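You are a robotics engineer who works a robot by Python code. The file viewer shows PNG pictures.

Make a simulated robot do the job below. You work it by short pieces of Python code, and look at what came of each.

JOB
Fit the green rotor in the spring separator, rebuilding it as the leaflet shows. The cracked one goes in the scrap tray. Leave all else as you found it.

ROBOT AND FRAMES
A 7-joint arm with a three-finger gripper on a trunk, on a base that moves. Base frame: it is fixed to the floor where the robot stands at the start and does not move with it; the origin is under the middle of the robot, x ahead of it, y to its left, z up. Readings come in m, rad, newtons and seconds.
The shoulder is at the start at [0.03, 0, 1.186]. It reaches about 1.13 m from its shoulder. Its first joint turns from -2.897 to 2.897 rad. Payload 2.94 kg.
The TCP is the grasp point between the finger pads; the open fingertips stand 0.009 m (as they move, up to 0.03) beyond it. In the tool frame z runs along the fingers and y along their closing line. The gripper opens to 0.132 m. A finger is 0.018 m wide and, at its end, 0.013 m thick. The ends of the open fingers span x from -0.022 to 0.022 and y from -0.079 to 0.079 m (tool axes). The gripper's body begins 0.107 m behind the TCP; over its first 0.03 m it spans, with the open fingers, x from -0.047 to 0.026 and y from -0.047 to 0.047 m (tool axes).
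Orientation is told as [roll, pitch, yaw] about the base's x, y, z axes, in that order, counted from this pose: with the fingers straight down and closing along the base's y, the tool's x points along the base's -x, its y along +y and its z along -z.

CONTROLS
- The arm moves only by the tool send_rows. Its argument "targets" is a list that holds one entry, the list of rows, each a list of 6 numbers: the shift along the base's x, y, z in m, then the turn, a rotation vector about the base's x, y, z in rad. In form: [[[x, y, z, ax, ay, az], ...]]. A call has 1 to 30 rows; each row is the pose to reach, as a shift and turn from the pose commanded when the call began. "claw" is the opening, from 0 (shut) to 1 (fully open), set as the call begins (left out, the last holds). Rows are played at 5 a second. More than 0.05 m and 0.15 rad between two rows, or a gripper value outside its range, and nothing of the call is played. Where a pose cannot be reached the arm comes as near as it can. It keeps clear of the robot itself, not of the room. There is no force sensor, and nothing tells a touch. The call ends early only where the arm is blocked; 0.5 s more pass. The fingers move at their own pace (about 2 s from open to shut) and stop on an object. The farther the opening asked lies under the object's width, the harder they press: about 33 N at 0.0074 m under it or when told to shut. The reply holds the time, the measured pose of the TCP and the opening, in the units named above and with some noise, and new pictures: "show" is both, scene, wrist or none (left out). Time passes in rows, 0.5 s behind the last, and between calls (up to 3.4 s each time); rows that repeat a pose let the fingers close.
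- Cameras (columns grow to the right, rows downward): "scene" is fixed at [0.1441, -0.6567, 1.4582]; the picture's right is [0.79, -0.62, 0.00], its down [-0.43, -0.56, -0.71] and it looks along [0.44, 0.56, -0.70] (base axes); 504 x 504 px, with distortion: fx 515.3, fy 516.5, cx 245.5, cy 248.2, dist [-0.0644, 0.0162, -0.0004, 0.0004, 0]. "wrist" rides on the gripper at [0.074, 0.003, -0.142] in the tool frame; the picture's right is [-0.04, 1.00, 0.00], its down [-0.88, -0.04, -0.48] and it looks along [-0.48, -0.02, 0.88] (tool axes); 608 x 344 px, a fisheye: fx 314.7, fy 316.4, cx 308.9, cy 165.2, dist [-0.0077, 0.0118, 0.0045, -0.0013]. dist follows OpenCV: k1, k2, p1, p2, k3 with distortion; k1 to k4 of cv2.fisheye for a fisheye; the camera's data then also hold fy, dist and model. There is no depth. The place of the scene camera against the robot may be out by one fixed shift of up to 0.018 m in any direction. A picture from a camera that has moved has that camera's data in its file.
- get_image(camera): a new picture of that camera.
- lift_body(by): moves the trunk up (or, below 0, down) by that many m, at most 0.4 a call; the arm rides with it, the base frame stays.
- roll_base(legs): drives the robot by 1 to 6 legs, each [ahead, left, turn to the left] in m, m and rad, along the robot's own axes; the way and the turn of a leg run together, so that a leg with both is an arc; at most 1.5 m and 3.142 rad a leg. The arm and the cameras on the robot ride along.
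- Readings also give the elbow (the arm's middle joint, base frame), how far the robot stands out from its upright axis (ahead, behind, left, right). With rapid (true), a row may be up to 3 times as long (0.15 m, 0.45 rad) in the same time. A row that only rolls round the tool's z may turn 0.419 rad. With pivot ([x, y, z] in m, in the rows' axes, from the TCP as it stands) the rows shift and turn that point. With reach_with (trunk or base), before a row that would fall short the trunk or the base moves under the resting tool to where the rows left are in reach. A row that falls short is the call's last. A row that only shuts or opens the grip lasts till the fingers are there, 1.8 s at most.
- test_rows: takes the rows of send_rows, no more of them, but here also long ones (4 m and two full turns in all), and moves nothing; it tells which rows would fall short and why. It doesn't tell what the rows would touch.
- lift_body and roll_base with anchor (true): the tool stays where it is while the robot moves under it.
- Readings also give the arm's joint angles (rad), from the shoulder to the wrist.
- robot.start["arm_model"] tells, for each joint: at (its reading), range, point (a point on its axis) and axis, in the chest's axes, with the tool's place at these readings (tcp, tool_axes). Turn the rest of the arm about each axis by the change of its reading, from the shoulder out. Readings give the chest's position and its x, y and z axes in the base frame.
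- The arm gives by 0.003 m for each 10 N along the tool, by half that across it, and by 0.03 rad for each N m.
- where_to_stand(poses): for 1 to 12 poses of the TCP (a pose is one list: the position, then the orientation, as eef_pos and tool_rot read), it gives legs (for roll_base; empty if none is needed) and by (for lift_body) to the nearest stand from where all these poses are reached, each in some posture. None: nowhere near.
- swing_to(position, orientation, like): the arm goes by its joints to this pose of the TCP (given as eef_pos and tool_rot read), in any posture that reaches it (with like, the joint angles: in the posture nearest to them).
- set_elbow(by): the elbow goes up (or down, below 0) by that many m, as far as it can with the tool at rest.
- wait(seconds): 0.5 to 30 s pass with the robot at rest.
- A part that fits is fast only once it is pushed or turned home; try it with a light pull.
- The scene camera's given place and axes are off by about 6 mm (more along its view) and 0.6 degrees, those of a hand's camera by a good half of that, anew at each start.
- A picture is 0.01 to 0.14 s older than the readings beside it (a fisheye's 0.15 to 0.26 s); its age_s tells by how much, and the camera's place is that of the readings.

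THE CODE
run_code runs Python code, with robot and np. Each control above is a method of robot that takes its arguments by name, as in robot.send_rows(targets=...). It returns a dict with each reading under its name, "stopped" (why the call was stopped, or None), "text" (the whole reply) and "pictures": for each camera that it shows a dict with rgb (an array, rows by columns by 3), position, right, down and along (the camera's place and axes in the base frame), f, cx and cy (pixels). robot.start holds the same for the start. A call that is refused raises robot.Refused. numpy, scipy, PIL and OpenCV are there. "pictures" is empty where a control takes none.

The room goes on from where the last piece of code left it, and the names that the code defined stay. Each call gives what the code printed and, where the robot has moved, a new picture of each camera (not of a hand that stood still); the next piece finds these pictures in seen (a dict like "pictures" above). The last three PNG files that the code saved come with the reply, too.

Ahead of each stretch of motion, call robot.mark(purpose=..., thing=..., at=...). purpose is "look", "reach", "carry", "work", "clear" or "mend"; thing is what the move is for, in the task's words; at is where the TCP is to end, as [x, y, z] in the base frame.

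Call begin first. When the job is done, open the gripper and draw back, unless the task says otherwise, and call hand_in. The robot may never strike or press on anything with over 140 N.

Request:
begin()

```text
The code runs in /workdir/runs/start0.
clock: 0.0
eef_pos: [0.4771, 0.1002, 0.9432]
tool_rot: [-0.001, 0.0, 0.002]
opening: 0.1321
joint angles: [-0.218, 0.194, 0.485, 1.951, 0.0, 0.51, 0.218]
elbow: [0.2425, 0.0479, 1.5537]
trunk travel left (down, up): [-0.25, 0.29]
robot x, y, heading: [0.0013, -0.002, -0.005]
stands out: [0.538, 0.27, 0.275, 0.27]
chest position: [0.0049, 0.0028, 1.185]
chest axes: [[1.0, 0.0, -0.0039], [0.0, 1.0, -0.0017], [0.0039, 0.0017, 1.0]]
at 0 s; pictures: scene, wrist
```

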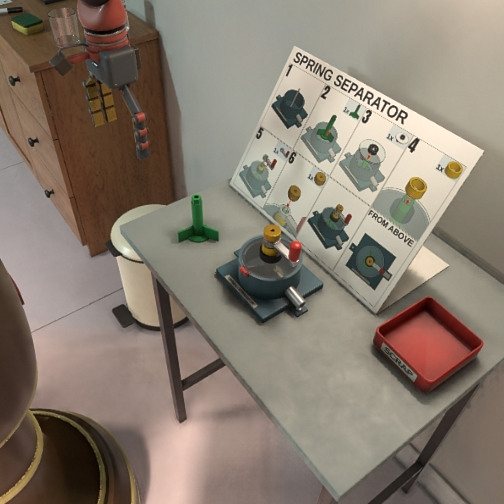

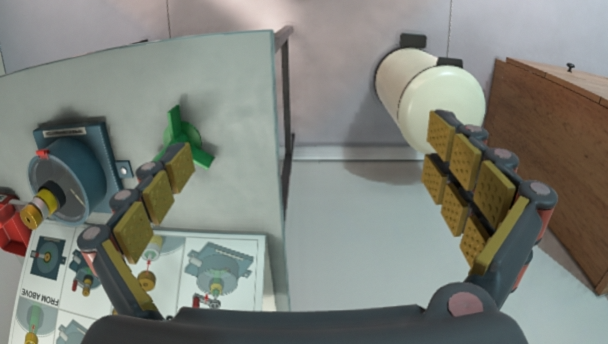

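```python
from PIL import Image
import cv2, json
print(robot.start.keys())
print({k:v for k,v in robot.start.items() if k not in('pictures',)})
for c,p in robot.start['pictures'].items():
    print(c,{k:v for k,v in p.items() if k!='rgb'})
S=robot.start['pictures']['scene'];W=robot.start['pictures']['wrist']
def crop(p,x0,y0,x1,y1,s,name):
    im=Image.fromarray(np.asarray(p['rgb']).astype('uint8')[y0:y1,x0:x1]);im=im.resize(((x1-x0)*s,(y1-y0)*s),Image.LANCZOS);im.save(name)
crop(S,220,35,490,320,4,'a.png')
crop(S,160,175,340,335,6,'b.png')
crop(W,0,80,300,344,4,'c.png')
```

```text
dict_keys(['stopped', 'text', 'clock', 'eef_pos', 'tool_rot', 'opening', 'joint angles', 'elbow', 'trunk travel left (down, up)', 'robot x, y, heading', 'stands out', 'chest position', 'chest axes', 'pictures', 'arm_model'])
{'stopped': None, 'text': 'clock: 0.0\neef_pos: [0.4771, 0.1002, 0.9432]\ntool_rot: [-0.001, 0.0, 0.002]\nopening: 0.1321\njoint angles: [-0.218, 0.194, 0.485, 1.951, 0.0, 0.51, 0.218]\nelbow: [0.2425, 0.0479, 1.5537]\ntrunk travel left (down, up): [-0.25, 0.29]\nrobot x, y, heading: [0.0013, -0.002, -0.005]\nstands out: [0.538, 0.27, 0.275, 0.27]\nchest position: [0.0049, 0.0028, 1.185]\nchest axes: [[1.0, 0.0, -0.0039], [0.0, 1.0, -0.0017], [0.0039, 0.0017, 1.0]]', 'clock': 0.0, 'eef_pos': [0.4771, 0.1002, 0.9432], 'tool_rot': [-0.001, 0.0, 0.002], 'opening': 0.1321, 'joint angles': [-0.218, 0.194, 0.485, 1.951, 0.0, 0.51, 0.218], 'elbow': [0.2425, 0.0479, 1.5537], 'trunk travel left (down, up)': [-0.25, 0.29], 'robot x, y, heading': [0.0013, -0.002, -0.005], 'stands out': [0.538, 0.27, 0.275, 0.27], 'chest position': [0.0049, 0.0028, 1.185], 'chest axes': [[1.0, 0.0, -0.0039], [0.0, 1.0, -0.0017], [0.0039, 0.0017, 1.0]], 'arm_model': {'at': [-0.21886, 0.19321, 0.48485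, 1.95128, 0.0, 0.50946, 0.21886], 'range': [[-2.86234, 2.86234], [-1.46608, 2.05949], [-0.45379, 1.65806], [0.03491, 2.56563], [-2.86234, 2.86234], [-2.00713, 2.00713], [-3.00197, 3.00197]], 'point': [[0.026, -0.0017, -0.1768], [0.0253, -0.002, 0.0012], [0.0663, 0.0069, 0.2208], [0.2343, 0.0442, 0.3696], [0.3332, 0.0663, 0.2753], [0.4685, 0.0966, 0.0312], [0.469, 0.0967, -0.0388]], 'axis': [[0.0039, 0.0017, -1.0], [-0.2171, 0.9761, 0.0008], [-0.2171, 0.9761, 0.0008], [-0.2171, 0.9761, 0.0008], [0.4821, 0.1079, -0.8695], [-0.2171, 0.9762, 0.0008], [0.0069, 0.0024, -1.0]], 'slides': [False, False, False, False, False, False, False], 'tcp': [0.4704, 0.0972, -0.2368], 'tool_axes': [[-1.0, 0.0, -0.0069], [0.0, 1.0, 0.0024], [0.0069, 0.0024, -1.0]]}}
scene {'position': array([ 0.1441, -0.6567,  1.4582]), 'right': array([ 0.7876, -0.6162,  0.    ]), 'down': array([-0.4344, -0.5551, -0.7093]), 'along': array([ 0.4371,  0.5587, -0.7049]), 'f': 515.3, 'cx': 245.5, 'cy': 248.2, 'fy': 516.5, 'dist': array([-0.0644,  0.0162, -0.0004,  0.0004,  0.    ]), 'model': 'radial', 'age_s': 0.115}
wrist {'position': array([0.4049, 0.1041, 1.0866]), 'right': array([ 0.0423,  0.9991, -0.0011]), 'down': array([ 0.8786, -0.0367,  0.4763]), 'along': array([ 0.4758, -0.0211, -0.8794]), 'f': 314.7, 'cx': 308.9, 'cy': 165.2, 'fy': 316.4, 'dist': array([-0.0077,  0.0118,  0.0045, -0.0013]), 'model': 'fisheye', 'age_s': 0.182}
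at 0 s; pictures: a.png, b.png, c.png
```

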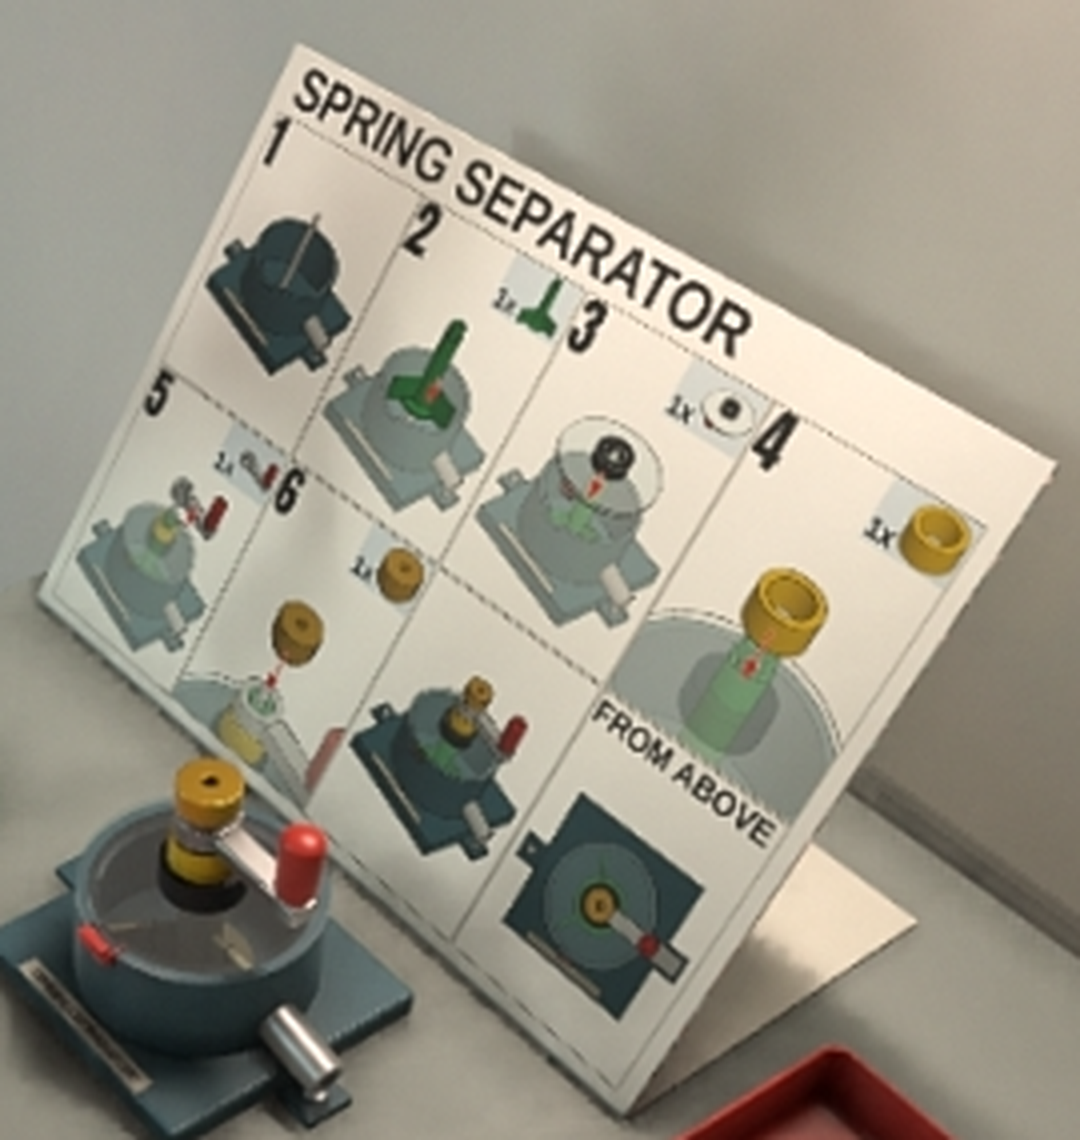

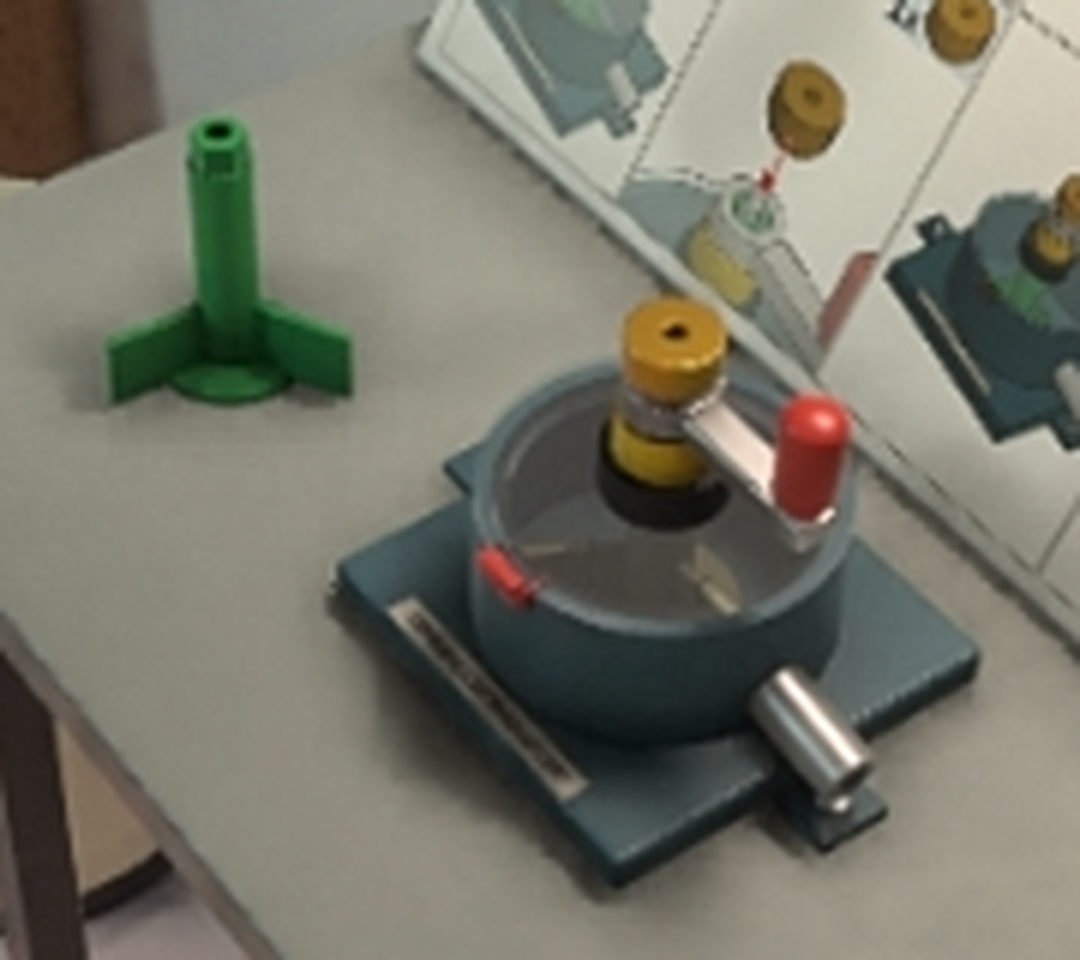

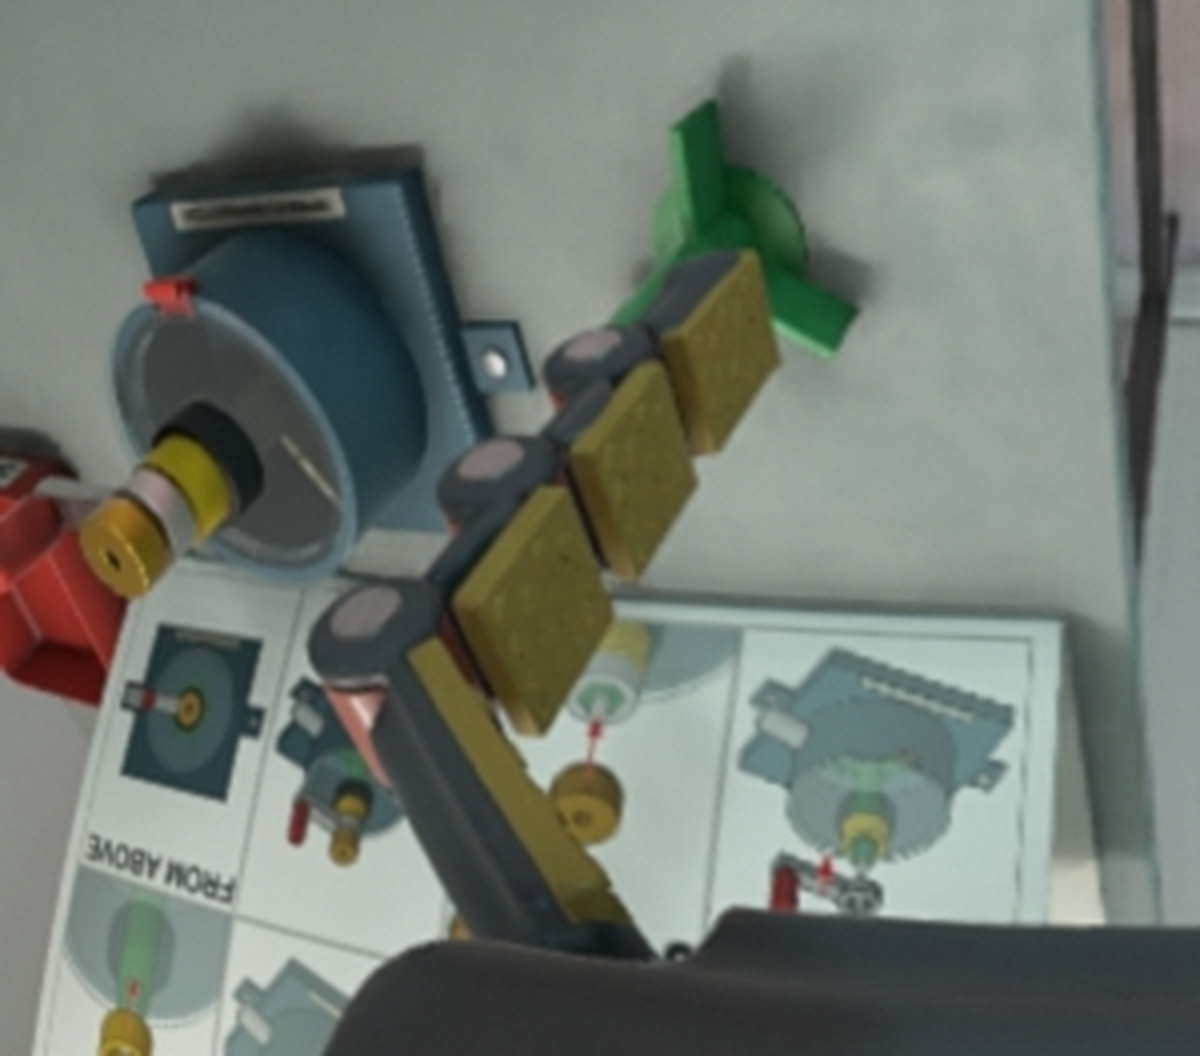

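```python
def grab(cam,n=6):
    ps=[]
    for i in range(n):
        r=robot.get_image(camera=cam); ps.append(r['pictures'][cam])
    p=dict(ps[-1]); p['rgb']=np.mean([np.asarray(q['rgb'],float) for q in ps],0)
    for k in('position','right','down','along'):
        p[k]=np.mean([q[k] for q in ps],0)
    return p
def Rm(p): return np.array([p['right'],p['down'],p['along']])
def Km(p): return np.array([[p['f'],0,p['cx']],[0,p['fy'],p['cy']],[0,0,1.]])
def ray(p,u,v):
    pt=np.array([[[u,v]]],float)
    if p['model']=='fisheye': x=cv2.fisheye.undistortPoints(pt,Km(p),np.array(p['dist'],float))[0,0]
    else: x=cv2.undistortPoints(pt,Km(p),np.array(p['dist'],float))[0,0]
    d=Rm(p).T@np.array([x[0],x[1],1]);return d/np.linalg.norm(d)
def proj(p,P):
    P=np.atleast_2d(np.array(P,float));c=(P-p['position'])@Rm(p).T
    if p['model']=='fisheye':
        r=np.hypot(c[:,0],c[:,1]);th=np.arctan2(r,c[:,2]);k=p['dist']
        td=th*(1+k[0]*th**2+k[1]*th**4+k[2]*th**6+k[3]*th**8);s=td/np.maximum(r,1e-9)
        return np.c_[p['f']*c[:,0]*s+p['cx'],p['fy']*c[:,1]*s+p['cy']]
    return cv2.projectPoints(c,np.zeros(3),np.zeros(3),Km(p),np.array(p['dist'],float))[0][:,0]
def onz(p,u,v,z):
    d=ray(p,u,v);return p['position']+d*(z-p['position'][2])/d[2]
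def tri(obs):
    A=np.zeros((3,3));b=np.zeros(3)
    for p,u,v in obs:
        d=ray(p,u,v);M=np.eye(3)-np.outer(d,d);A+=M;b+=M@p['position']
    X=np.linalg.solve(A,b)
    return X,[np.round(proj(p,X)[0]-[u,v],1) for p,u,v in obs]
def crop(p,x0,y0,x1,y1,s,name,gain=1,gam=1):
    a=np.asarray(p['rgb'],float)[y0:y1,x0:x1]
    a=cv2.resize(a,None,fx=s,fy=s,interpolation=cv2.INTER_CUBIC)
    a=255*np.clip(a*gain/255,0,1)**gam
    Image.fromarray(a.astype('uint8')).save(name)
def uv(x,y,x0,y0,s): return (x0+(x+.5)/s-.5,y0+(y+.5)/s-.5)
S0=grab('scene',12);W0=grab('wrist',8)
b=lambda x,y:uv(x,y,160,175,6); c=lambda x,y:uv(x,y,0,80,4)
for n,s_,w_ in [('cap',(676,332),(112,557)),('tab',(505,570),(168,290)),('blade',(110,347),(690,118)),('corner',(342,566),(408,180)),('corner2',(618,862),(135,208))]:
    print(n,tri([(S0,*b(*s_)),(W0,*c(*w_))]))
print(tri([(S0,*b(420,55)),(W0,*c(1060,620))]))
crop(S0,240,70,400,210,7,'a.png')
crop(S0,230,130,440,310,5,'b.png')
crop(S0,205,210,330,330,9,'c.png',gam=.8)
```

```text
cap (array([ 0.55429229, -0.20579006,  0.89970225]), [array([ 1.5, -2. ]), array([-0. , -3.7])])
tab (array([ 0.50081007, -0.2035975 ,  0.8418677 ]), [array([ 2.8, -2.6]), array([ 0.2, -5.5])])
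blade (array([ 0.48045769, -0.03211735,  0.80959175]), [array([ 2.8, -2. ]), array([ 0.5, -6.5])])
corner (array([ 0.49258441, -0.13772897,  0.79352683]), [array([ 3.3, -2.6]), array([ 0.3, -6.4])])
corner2 (array([ 0.48952902, -0.27011536,  0.79091971]), [array([ 3.7, -3.1]), array([ 0.2, -5.9])])
(array([0.6493701 , 0.03960312, 0.79772277]), [array([ 1. , -1.5]), array([-0.3, -3.2])])
at 0 s; pictures: a.png, b.png, c.png
```

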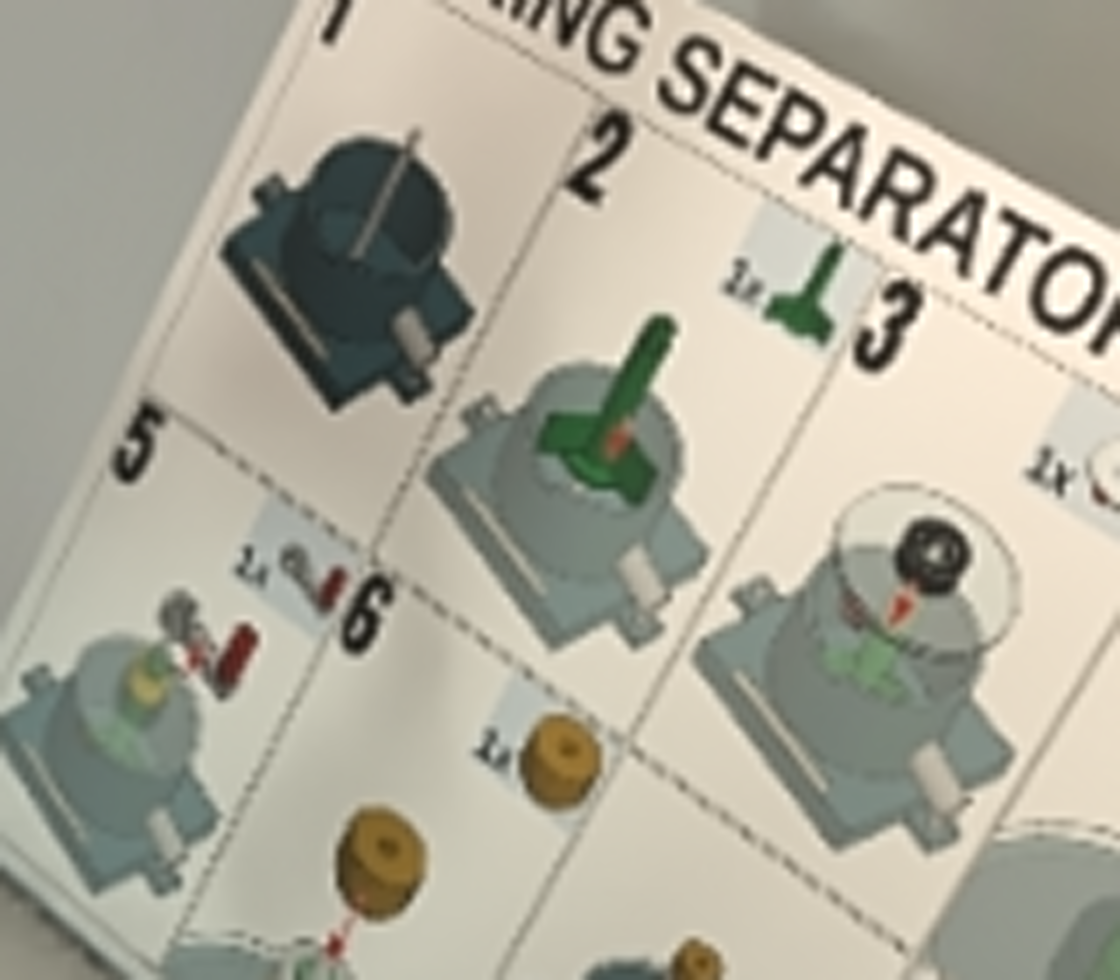

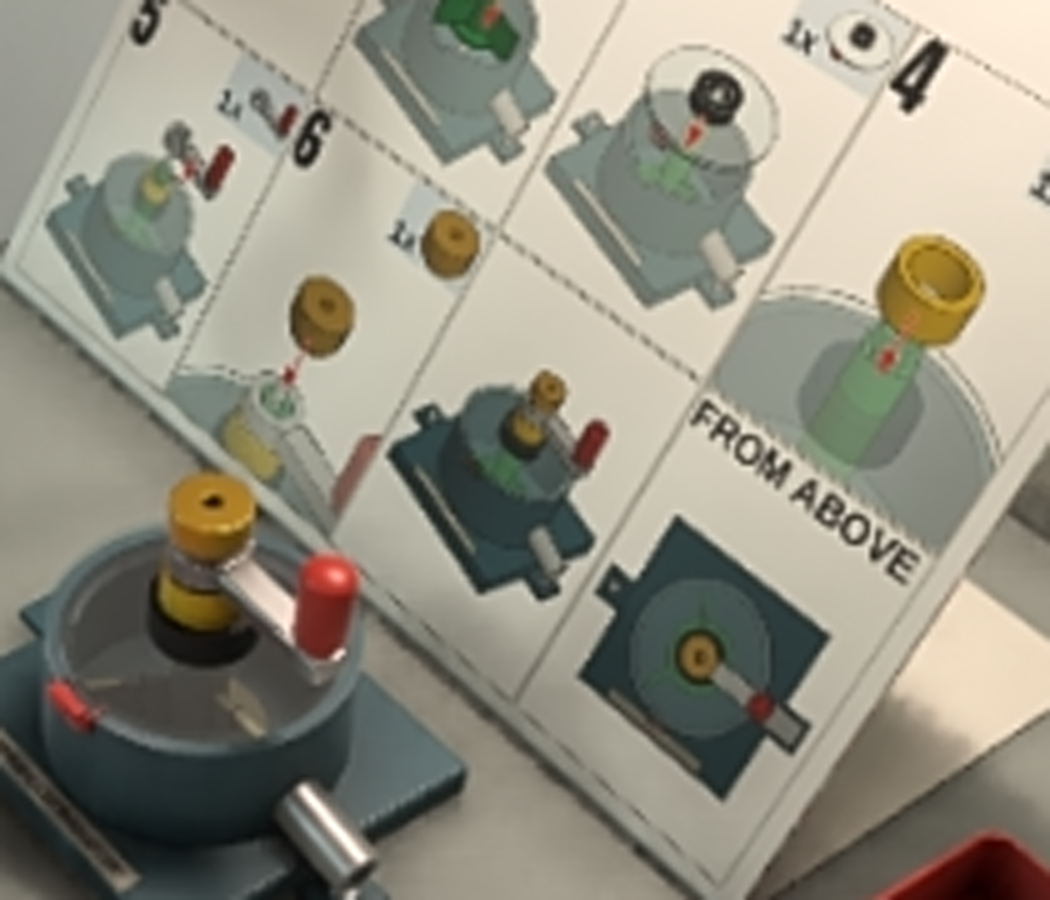

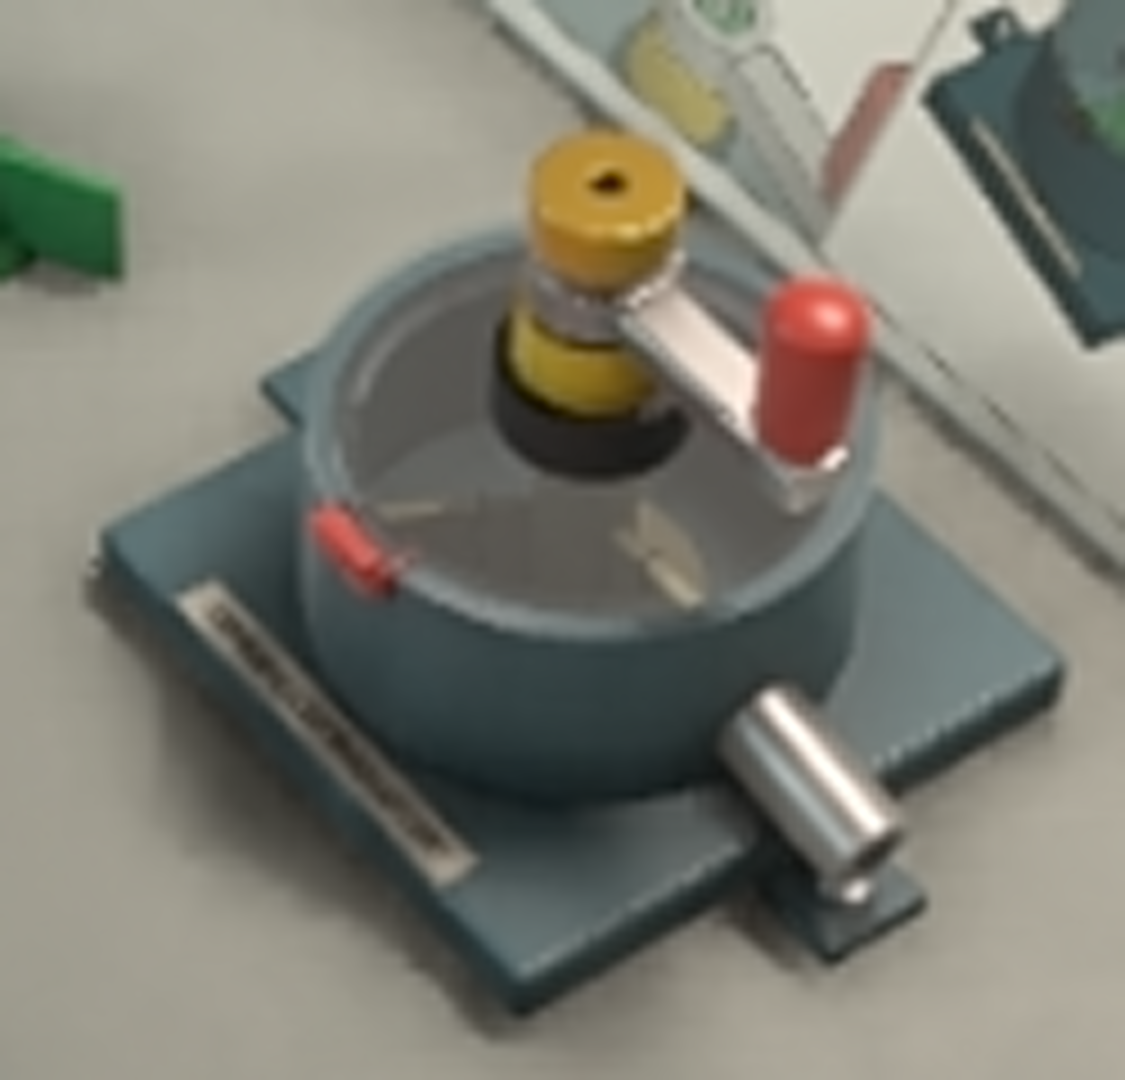

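```python
rs=[robot.get_image(camera='wrist') for i in range(10)]
print(rs[0].keys()); print(rs[0]['text'])
print(np.array([r['pictures']['wrist']['position'] for r in rs]).std(0),np.array([r['pictures']['wrist']['along'] for r in rs]).std(0))
zt=0.78
for n,(u,v) in dict(tl=(121,223),tnear=(335,497),tfar=(503,365),leafL=(230,184),leafR=(376,313),foot=(449,265)).items(): print(n,onz(S0,u,v,zt).round(3))
for n,(u,v) in dict(t1=(375,329),t2=(428,296),t3=(484,344),t4=(428,385)).items(): print(n,onz(S0,u,v,zt+.03).round(3))
# leaflet top: same y as its lower corner
for (u,v),y in (((293,46),0.04),((484,151),-0.345)):
    d=ray(S0,u,v);print(S0['position']+d*(y-S0['position'][1])/d[1])
crop(S0,360,280,504,410,7,'a.png')
crop(S0,165,185,235,255,14,'b.png',gam=.7)
crop(W0,0,110,150,250,8,'c.png',gam=.8)
print(robot.test_rows(targets=[[[0.078,-0.305,0.03,0,0,-1.57],[0.078,-0.305,-0.1,0,0,-1.57],[0.0,-0.55,-0.15,0,0,-1.57],[0.15,-0.6,-0.1,0,0,-1.57]]])['text'])
```

```text
dict_keys(['stopped', 'text', 'taken', 'pictures'])
taken
[5.55111512e-17 0.00000000e+00 2.22044605e-16] [1.11022302e-16 3.46944695e-18 2.22044605e-16]
tl [0.415 0.087 0.78 ]
tnear [ 0.378 -0.542  0.78 ]
tfar [ 0.72  -0.565  0.78 ]
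leafL [0.658 0.054 0.78 ]
leafR [ 0.642 -0.373  0.78 ]
foot [ 0.83  -0.382  0.78 ]
t1 [ 0.595 -0.406  0.81 ]
t2 [ 0.714 -0.416  0.81 ]
t3 [ 0.705 -0.53   0.81 ]
t4 [ 0.581 -0.52   0.81 ]
[0.80337094 0.04       1.04786987]
[ 0.88344879 -0.345       0.98514595]
every row is in reach
at 0 s; pictures: scene, wrist, a.png, b.png, c.png
```

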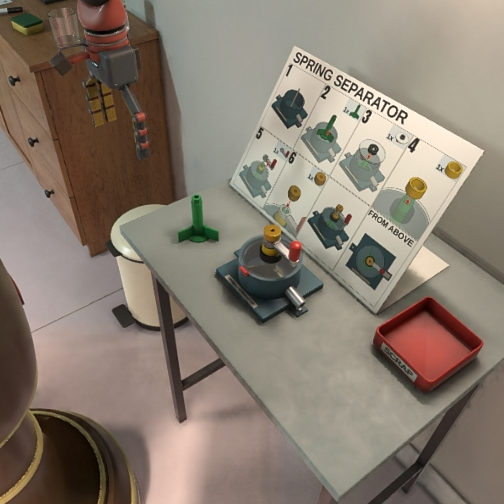

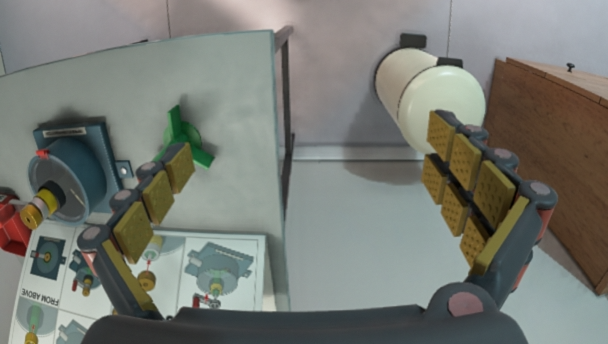

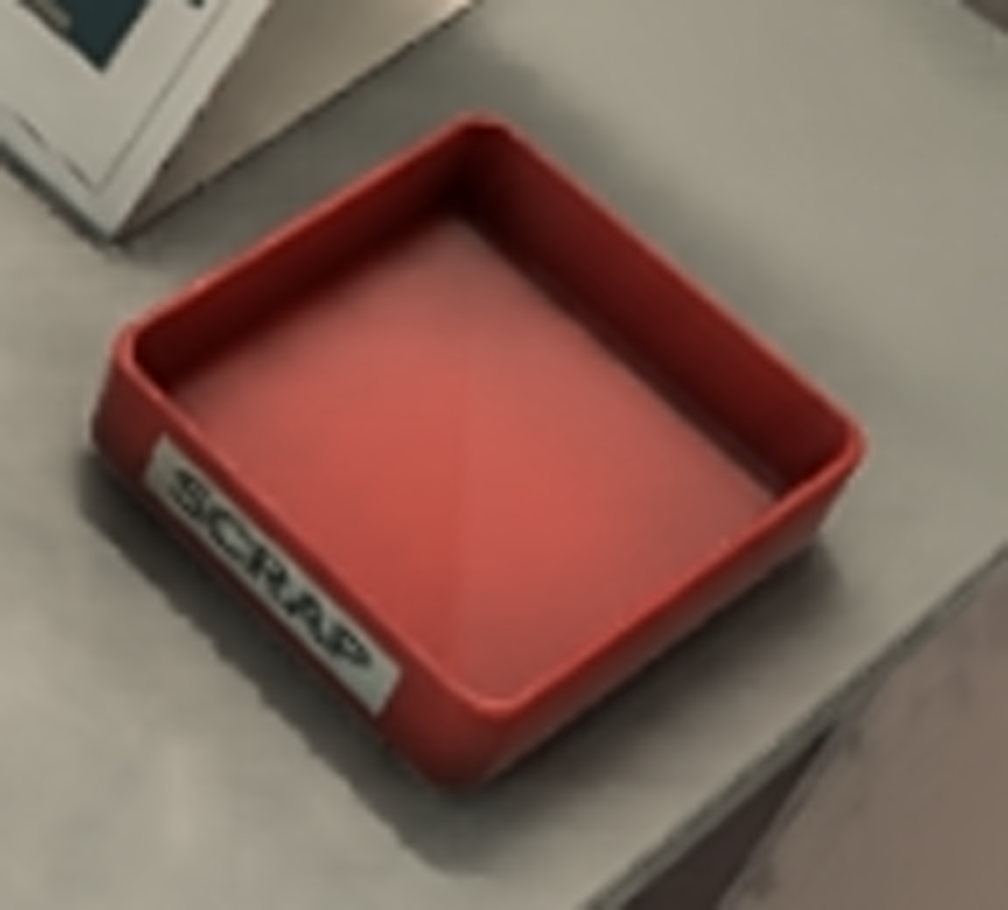

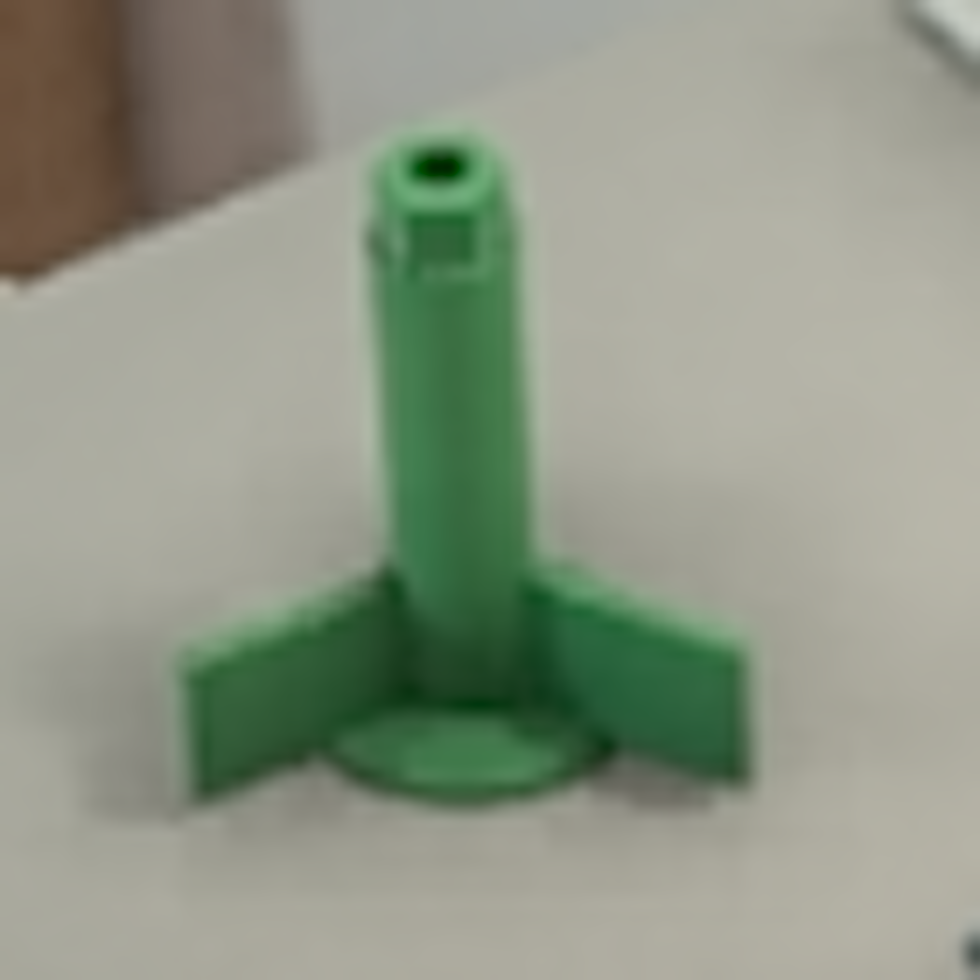

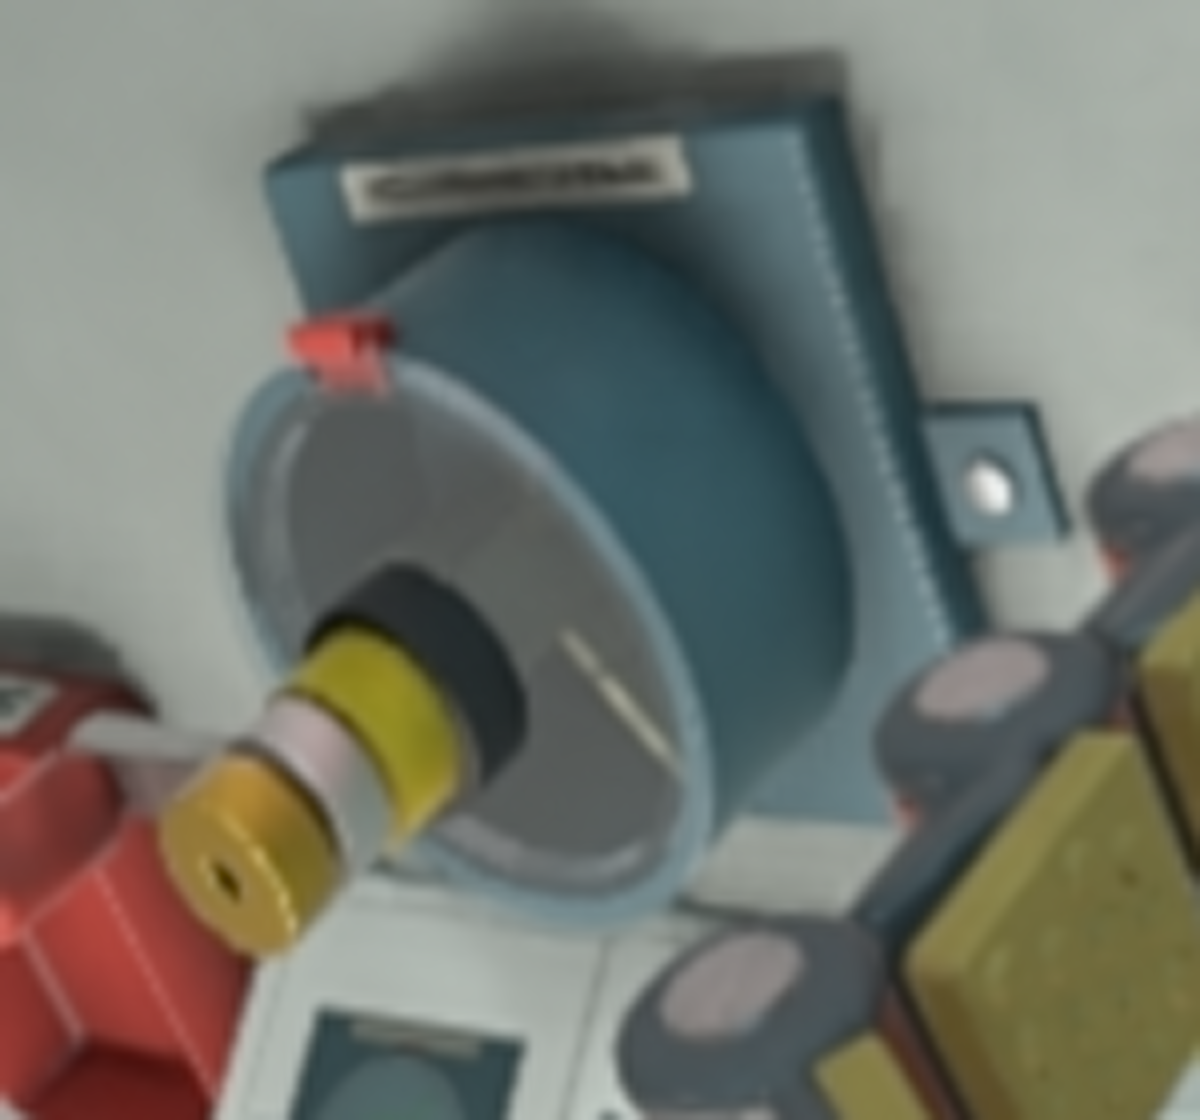

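```python
from scipy.spatial.transform import Rotation as Rot
from scipy.optimize import least_squares
np.set_printoptions(precision=4,suppress=True,linewidth=160)
cmd=dict(p=np.array(robot.start['eef_pos']),r=np.zeros(3))   # r = roll,pitch,yaw
LOG=[]
def RR(r): return Rot.from_euler('xyz',r)
def mkrows(wps,v=0.035,w=0.13,ease=True):
    # wps: [x,y,z,yaw] or [x,y,z,roll,pitch,yaw]; v: m per row
    P=[np.r_[cmd['p'],cmd['r']]]
    for q in wps:
        q=list(q)
        if len(q)==3: q=q+list(P[-1][3:])
        elif len(q)==4: q=q[:3]+list(P[-1][3:5])+[q[3]]
        P.append(np.array(q,float))
    P=np.array(P); vs=np.broadcast_to(v,(len(wps),))
    L=[max(np.linalg.norm(P[i+1,:3]-P[i,:3])/vs[i],np.linalg.norm(P[i+1,3:]-P[i,3:])/w,1e-6) for i in range(len(wps))]
    s=np.r_[0,np.cumsum(L)];T=s[-1]
    if ease and T>3:
        n=int(np.ceil(T+1.0)); wt=np.ones(n); wt[0]=.55; wt[-1]=.45
    else:
        n=max(1,int(np.ceil(T))); wt=np.ones(n)
    t=np.cumsum(wt)/wt.sum()*T
    Q=np.array([np.interp(t,s,P[:,k]) for k in range(6)]).T
    return Q
def send(Q,claw=None,**kw):
    R0=RR(cmd['r'])
    rows=[list(map(float,np.r_[q[:3]-cmd['p'],(RR(q[3:])*R0.inv()).as_rotvec()])) for q in Q]
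    a=dict(targets=[rows]); a.update(kw)
    if claw is not None: a['claw']=float(claw)
    r=robot.send_rows(**a)
    cmd['p']=np.array(Q[-1][:3]);cmd['r']=np.array(Q[-1][3:])
    global last; last=r
    LOG.append((cmd['p'].copy(),cmd['r'].copy(),r['eef_pos'],r['tool_rot'],r['opening']))
    print('t',r['clock'],'cmd',cmd['p'],cmd['r'],'| meas',r['eef_pos'],r['tool_rot'],'open',r['opening'],'| d(mm)',((np.array(r['eef_pos'])-cmd['p'])*1e3).round(1),'stopped',r['stopped'])
    return r
def go(wps,claw=None,v=0.035,w=0.13,hold=0,**kw):
    Q=mkrows(wps,v,w)
    if hold: Q=np.vstack([Q]+[Q[-1:]]*hold)
    return send(Q,claw,**kw)
def grip(claw): return send(np.array([np.r_[cmd['p'],cmd['r']]]),claw)
def save(p,name,s=2,**k):
    h,w=np.asarray(p['rgb']).shape[:2]; crop(p,0,0,w,h,s,name,**k)
robot.mark(purpose='reach',thing='cap',at=[0.555,-0.205,0.92])
go([[0.52,-0.04,0.985,-1.0]],claw=0.36,v=0.03,w=0.14)
print(last['text'])
S1=grab('scene',8);W1=grab('wrist',8);R1=last
save(W1,'a.png');crop(S1,100,0,340,330,3,'b.png')
```

```text
t 2.9 cmd [ 0.52  -0.04   0.985] [ 0.  0. -1.] | meas [0.5186, -0.0403, 0.9861] [0.004, -0.002, -0.997] open 0.0474 | d(mm) [-1.4 -0.3  1.1] stopped None
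clock: 2.9
eef_pos: [0.5186, -0.0403, 0.9861]
tool_rot: [0.004, -0.002, -0.997]
opening: 0.0474
joint angles: [0.086, 0.188, 0.431, 1.883, 0.003, 0.63, 0.909]
elbow: [0.2366, -0.0175, 1.567]
joints allow a turn about the tool's z of: [2.094, -3.84]
trunk travel left (down, up): [-0.25, 0.29]
robot x, y, heading: [0.0013, -0.002, -0.005]
stands out: [0.574, 0.27, 0.273, 0.27]
chest position: [0.0044, 0.001, 1.1861]
chest axes: [[1.0, 0.0, -0.0041], [0.0, 1.0, -0.0006], [0.0041, 0.0006, 1.0]]
at 3 s; pictures: scene, wrist, a.png, b.png
```

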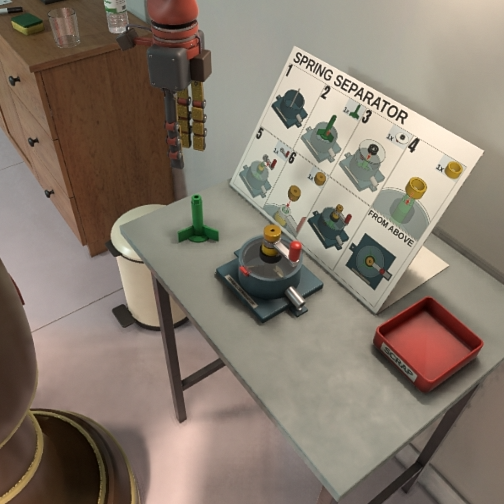

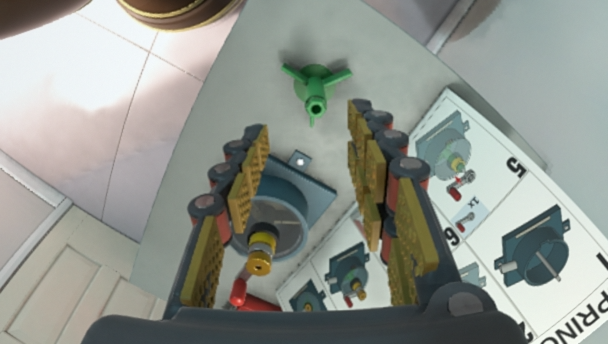

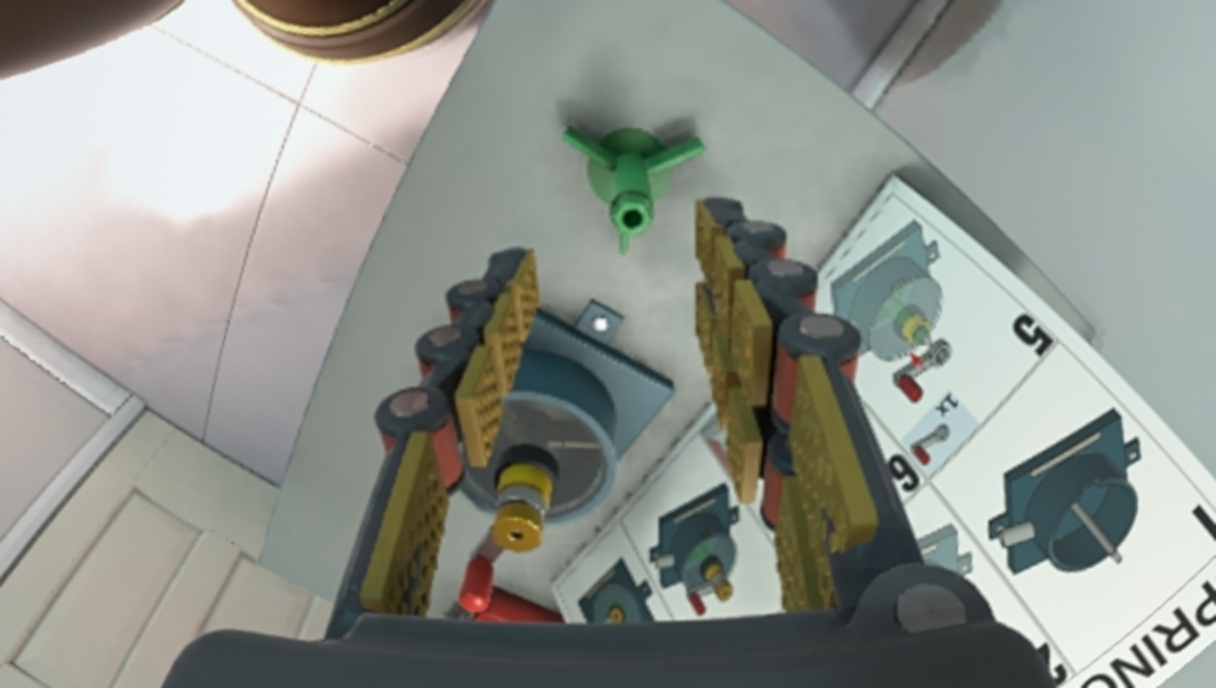

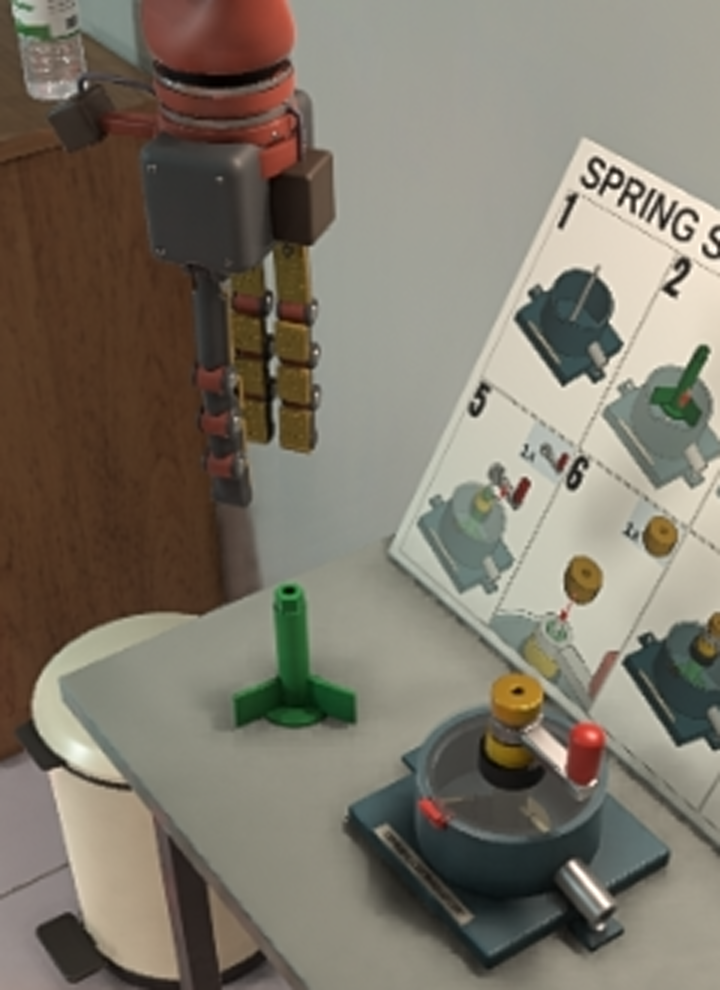

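```python
crop(W1,265,40,385,140,9,'a.png')
crop(W1,215,135,355,315,6,'b.png')
crop(S1,155,95,225,180,12,'c.png')
print({k:v for k,v in W1.items() if k!='rgb'})
```

```text
{'position': array([0.4833, 0.0236, 1.1273]), 'right': array([0.8634, 0.5046, 0.0048]), 'down': array([ 0.4416, -0.7603,  0.4765]), 'along': array([ 0.244 , -0.4092, -0.8792]), 'f': 314.7, 'cx': 308.9, 'cy': 165.2, 'fy': 316.4, 'dist': array([-0.0077,  0.0118,  0.0045, -0.0013]), 'model': 'fisheye', 'age_s': 0.18}
at 3 s; pictures: a.png, b.png, c.png
```

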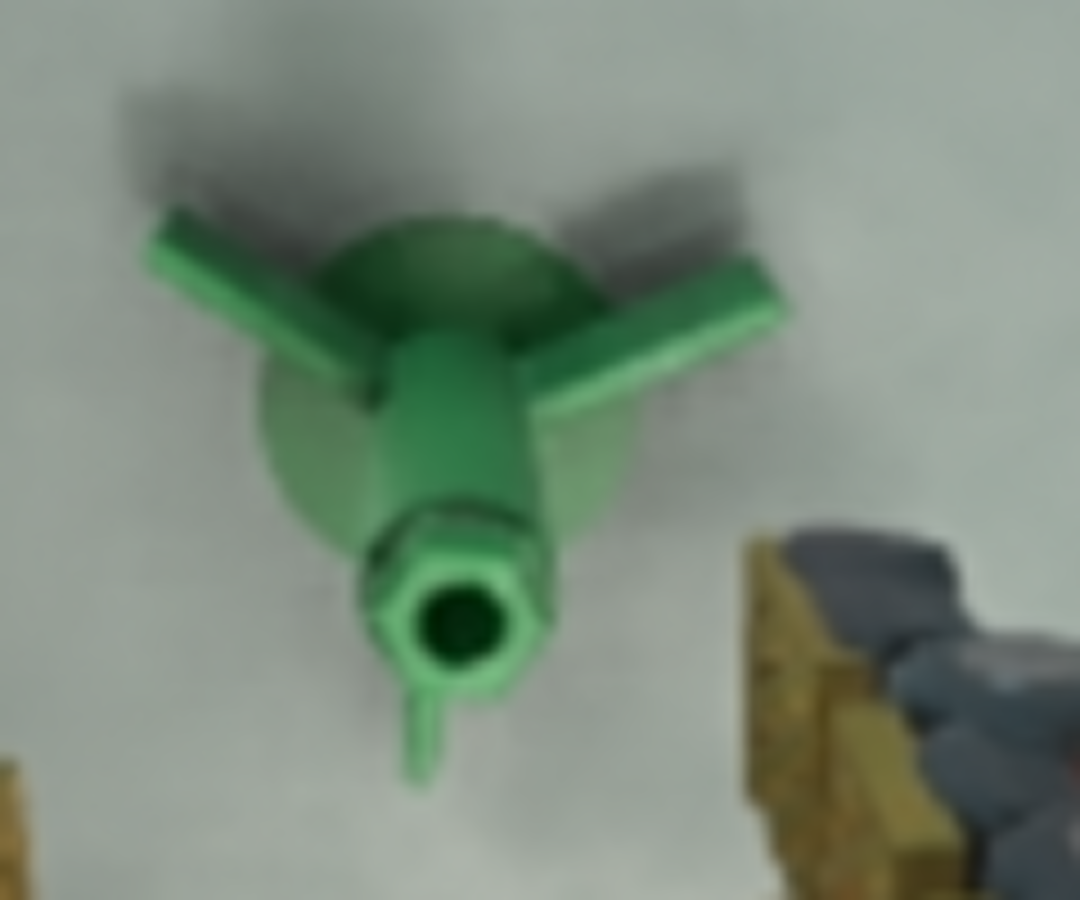

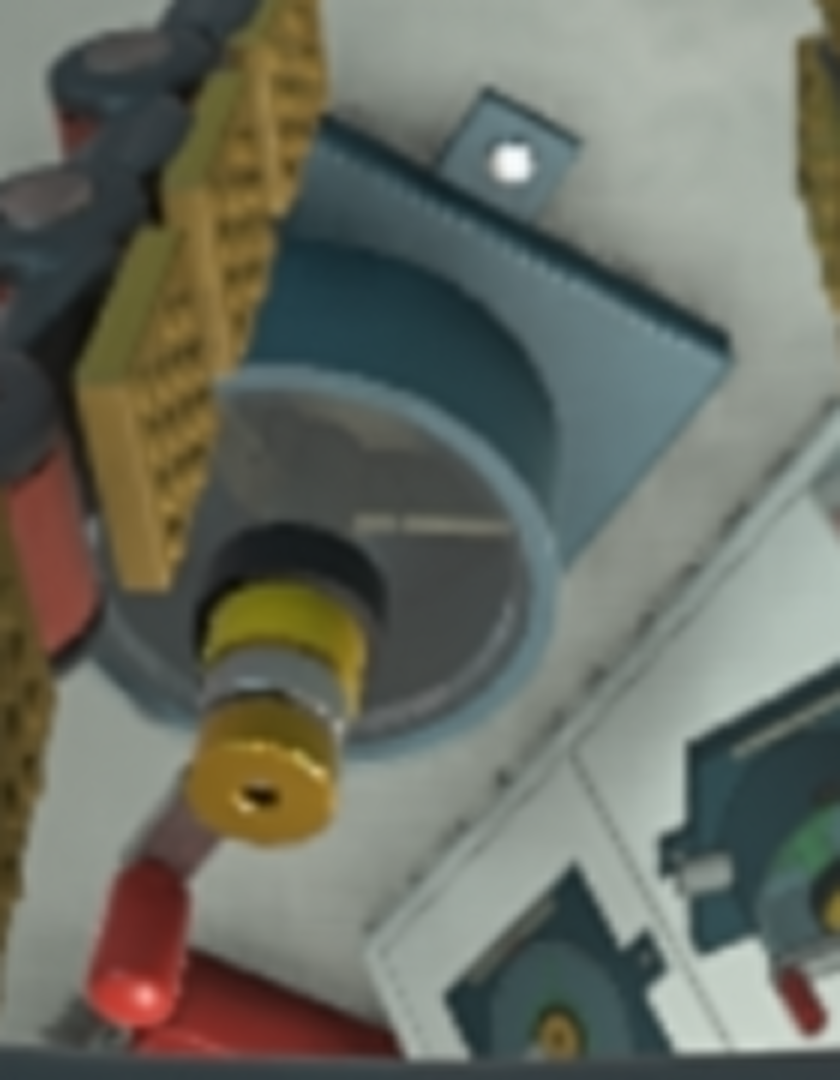

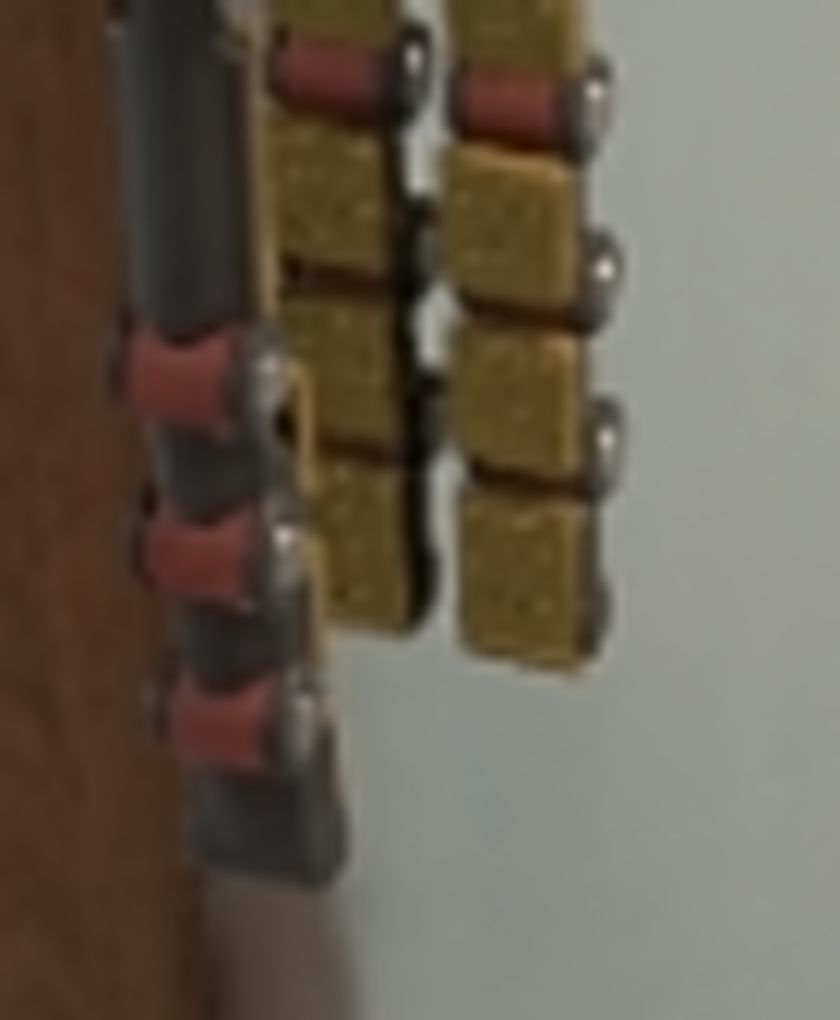

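```python
D=np.diag([-1.,1,-1])
def Rt(rot): return RR(rot).as_matrix()@D
for r,p in((robot.start,W0),(R1,W1)):
    R=Rt(r['tool_rot']);print(R.T@(p['position']-r['eef_pos']),(Rm(p)@R).ravel())
R=Rt(R1['tool_rot']);WT=dict(W1);WT['position']=R.T@(W1['position']-R1['eef_pos']);WT['right'],WT['down'],WT['along']=Rm(W1)@R
def onplane(p,u,v,ax,val):
    d=ray(p,u,v);return p['position']+d*(val-p['position'][ax])/d[ax]
a=lambda x,y:uv(x,y,265,40,9); b1=lambda x,y:uv(x,y,215,135,6)
print('right tip',onplane(WT,*a(748,538),0,0.022),onplane(WT,*a(748,538),1,0.0237))
print('left tip',onplane(WT,*a(18,762),0,0.009),onplane(WT,*a(18,762),1,-0.0237))
c0=lambda x,y:uv(x,y,0,110,8)
print('cap',tri([(W0,*c0(228,878)),(W1,*b1(260,795))]))
print('screw',tri([(W0,*c0(988,486)),(W1,*b1(512,162))]))
sg=lambda x,y:uv(x,y,165,185,14)
print('green',tri([(S0,*sg(438,165)),(W1,*a(461,623))]))
crop(W1,225,110,285,180,14,'a.png')
crop(W1,335,85,405,165,13,'b.png')
crop(W0,415,95,495,185,11,'c.png')
```

```text
[ 0.0722  0.0039 -0.1434] [-0.0443  0.999   0.0001 -0.8785 -0.0389 -0.4763 -0.4758 -0.0212  0.8794]
[ 0.0725  0.0056 -0.1413] [-0.0449  0.999  -0.0007 -0.8792 -0.0399 -0.4749 -0.4744 -0.0207  0.8801]
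right tip [0.022  0.0251 0.0277] [0.0257 0.0237 0.0153]
left tip [ 0.009  -0.0217  0.0283] [ 0.0043 -0.0237  0.0409]
cap (array([ 0.5634, -0.218 ,  0.895 ]), [array([-0.6, -0.3]), array([ 0.7, -0.2])])
screw (array([ 0.5669, -0.138 ,  0.7825]), [array([-0., -0.]), array([ 0.1, -0. ])])
green (array([ 0.5229, -0.0406,  0.8788]), [array([ 4.1, -1.8]), array([-6.2, -7.5])])
at 3 s; pictures: a.png, b.png, c.png
```

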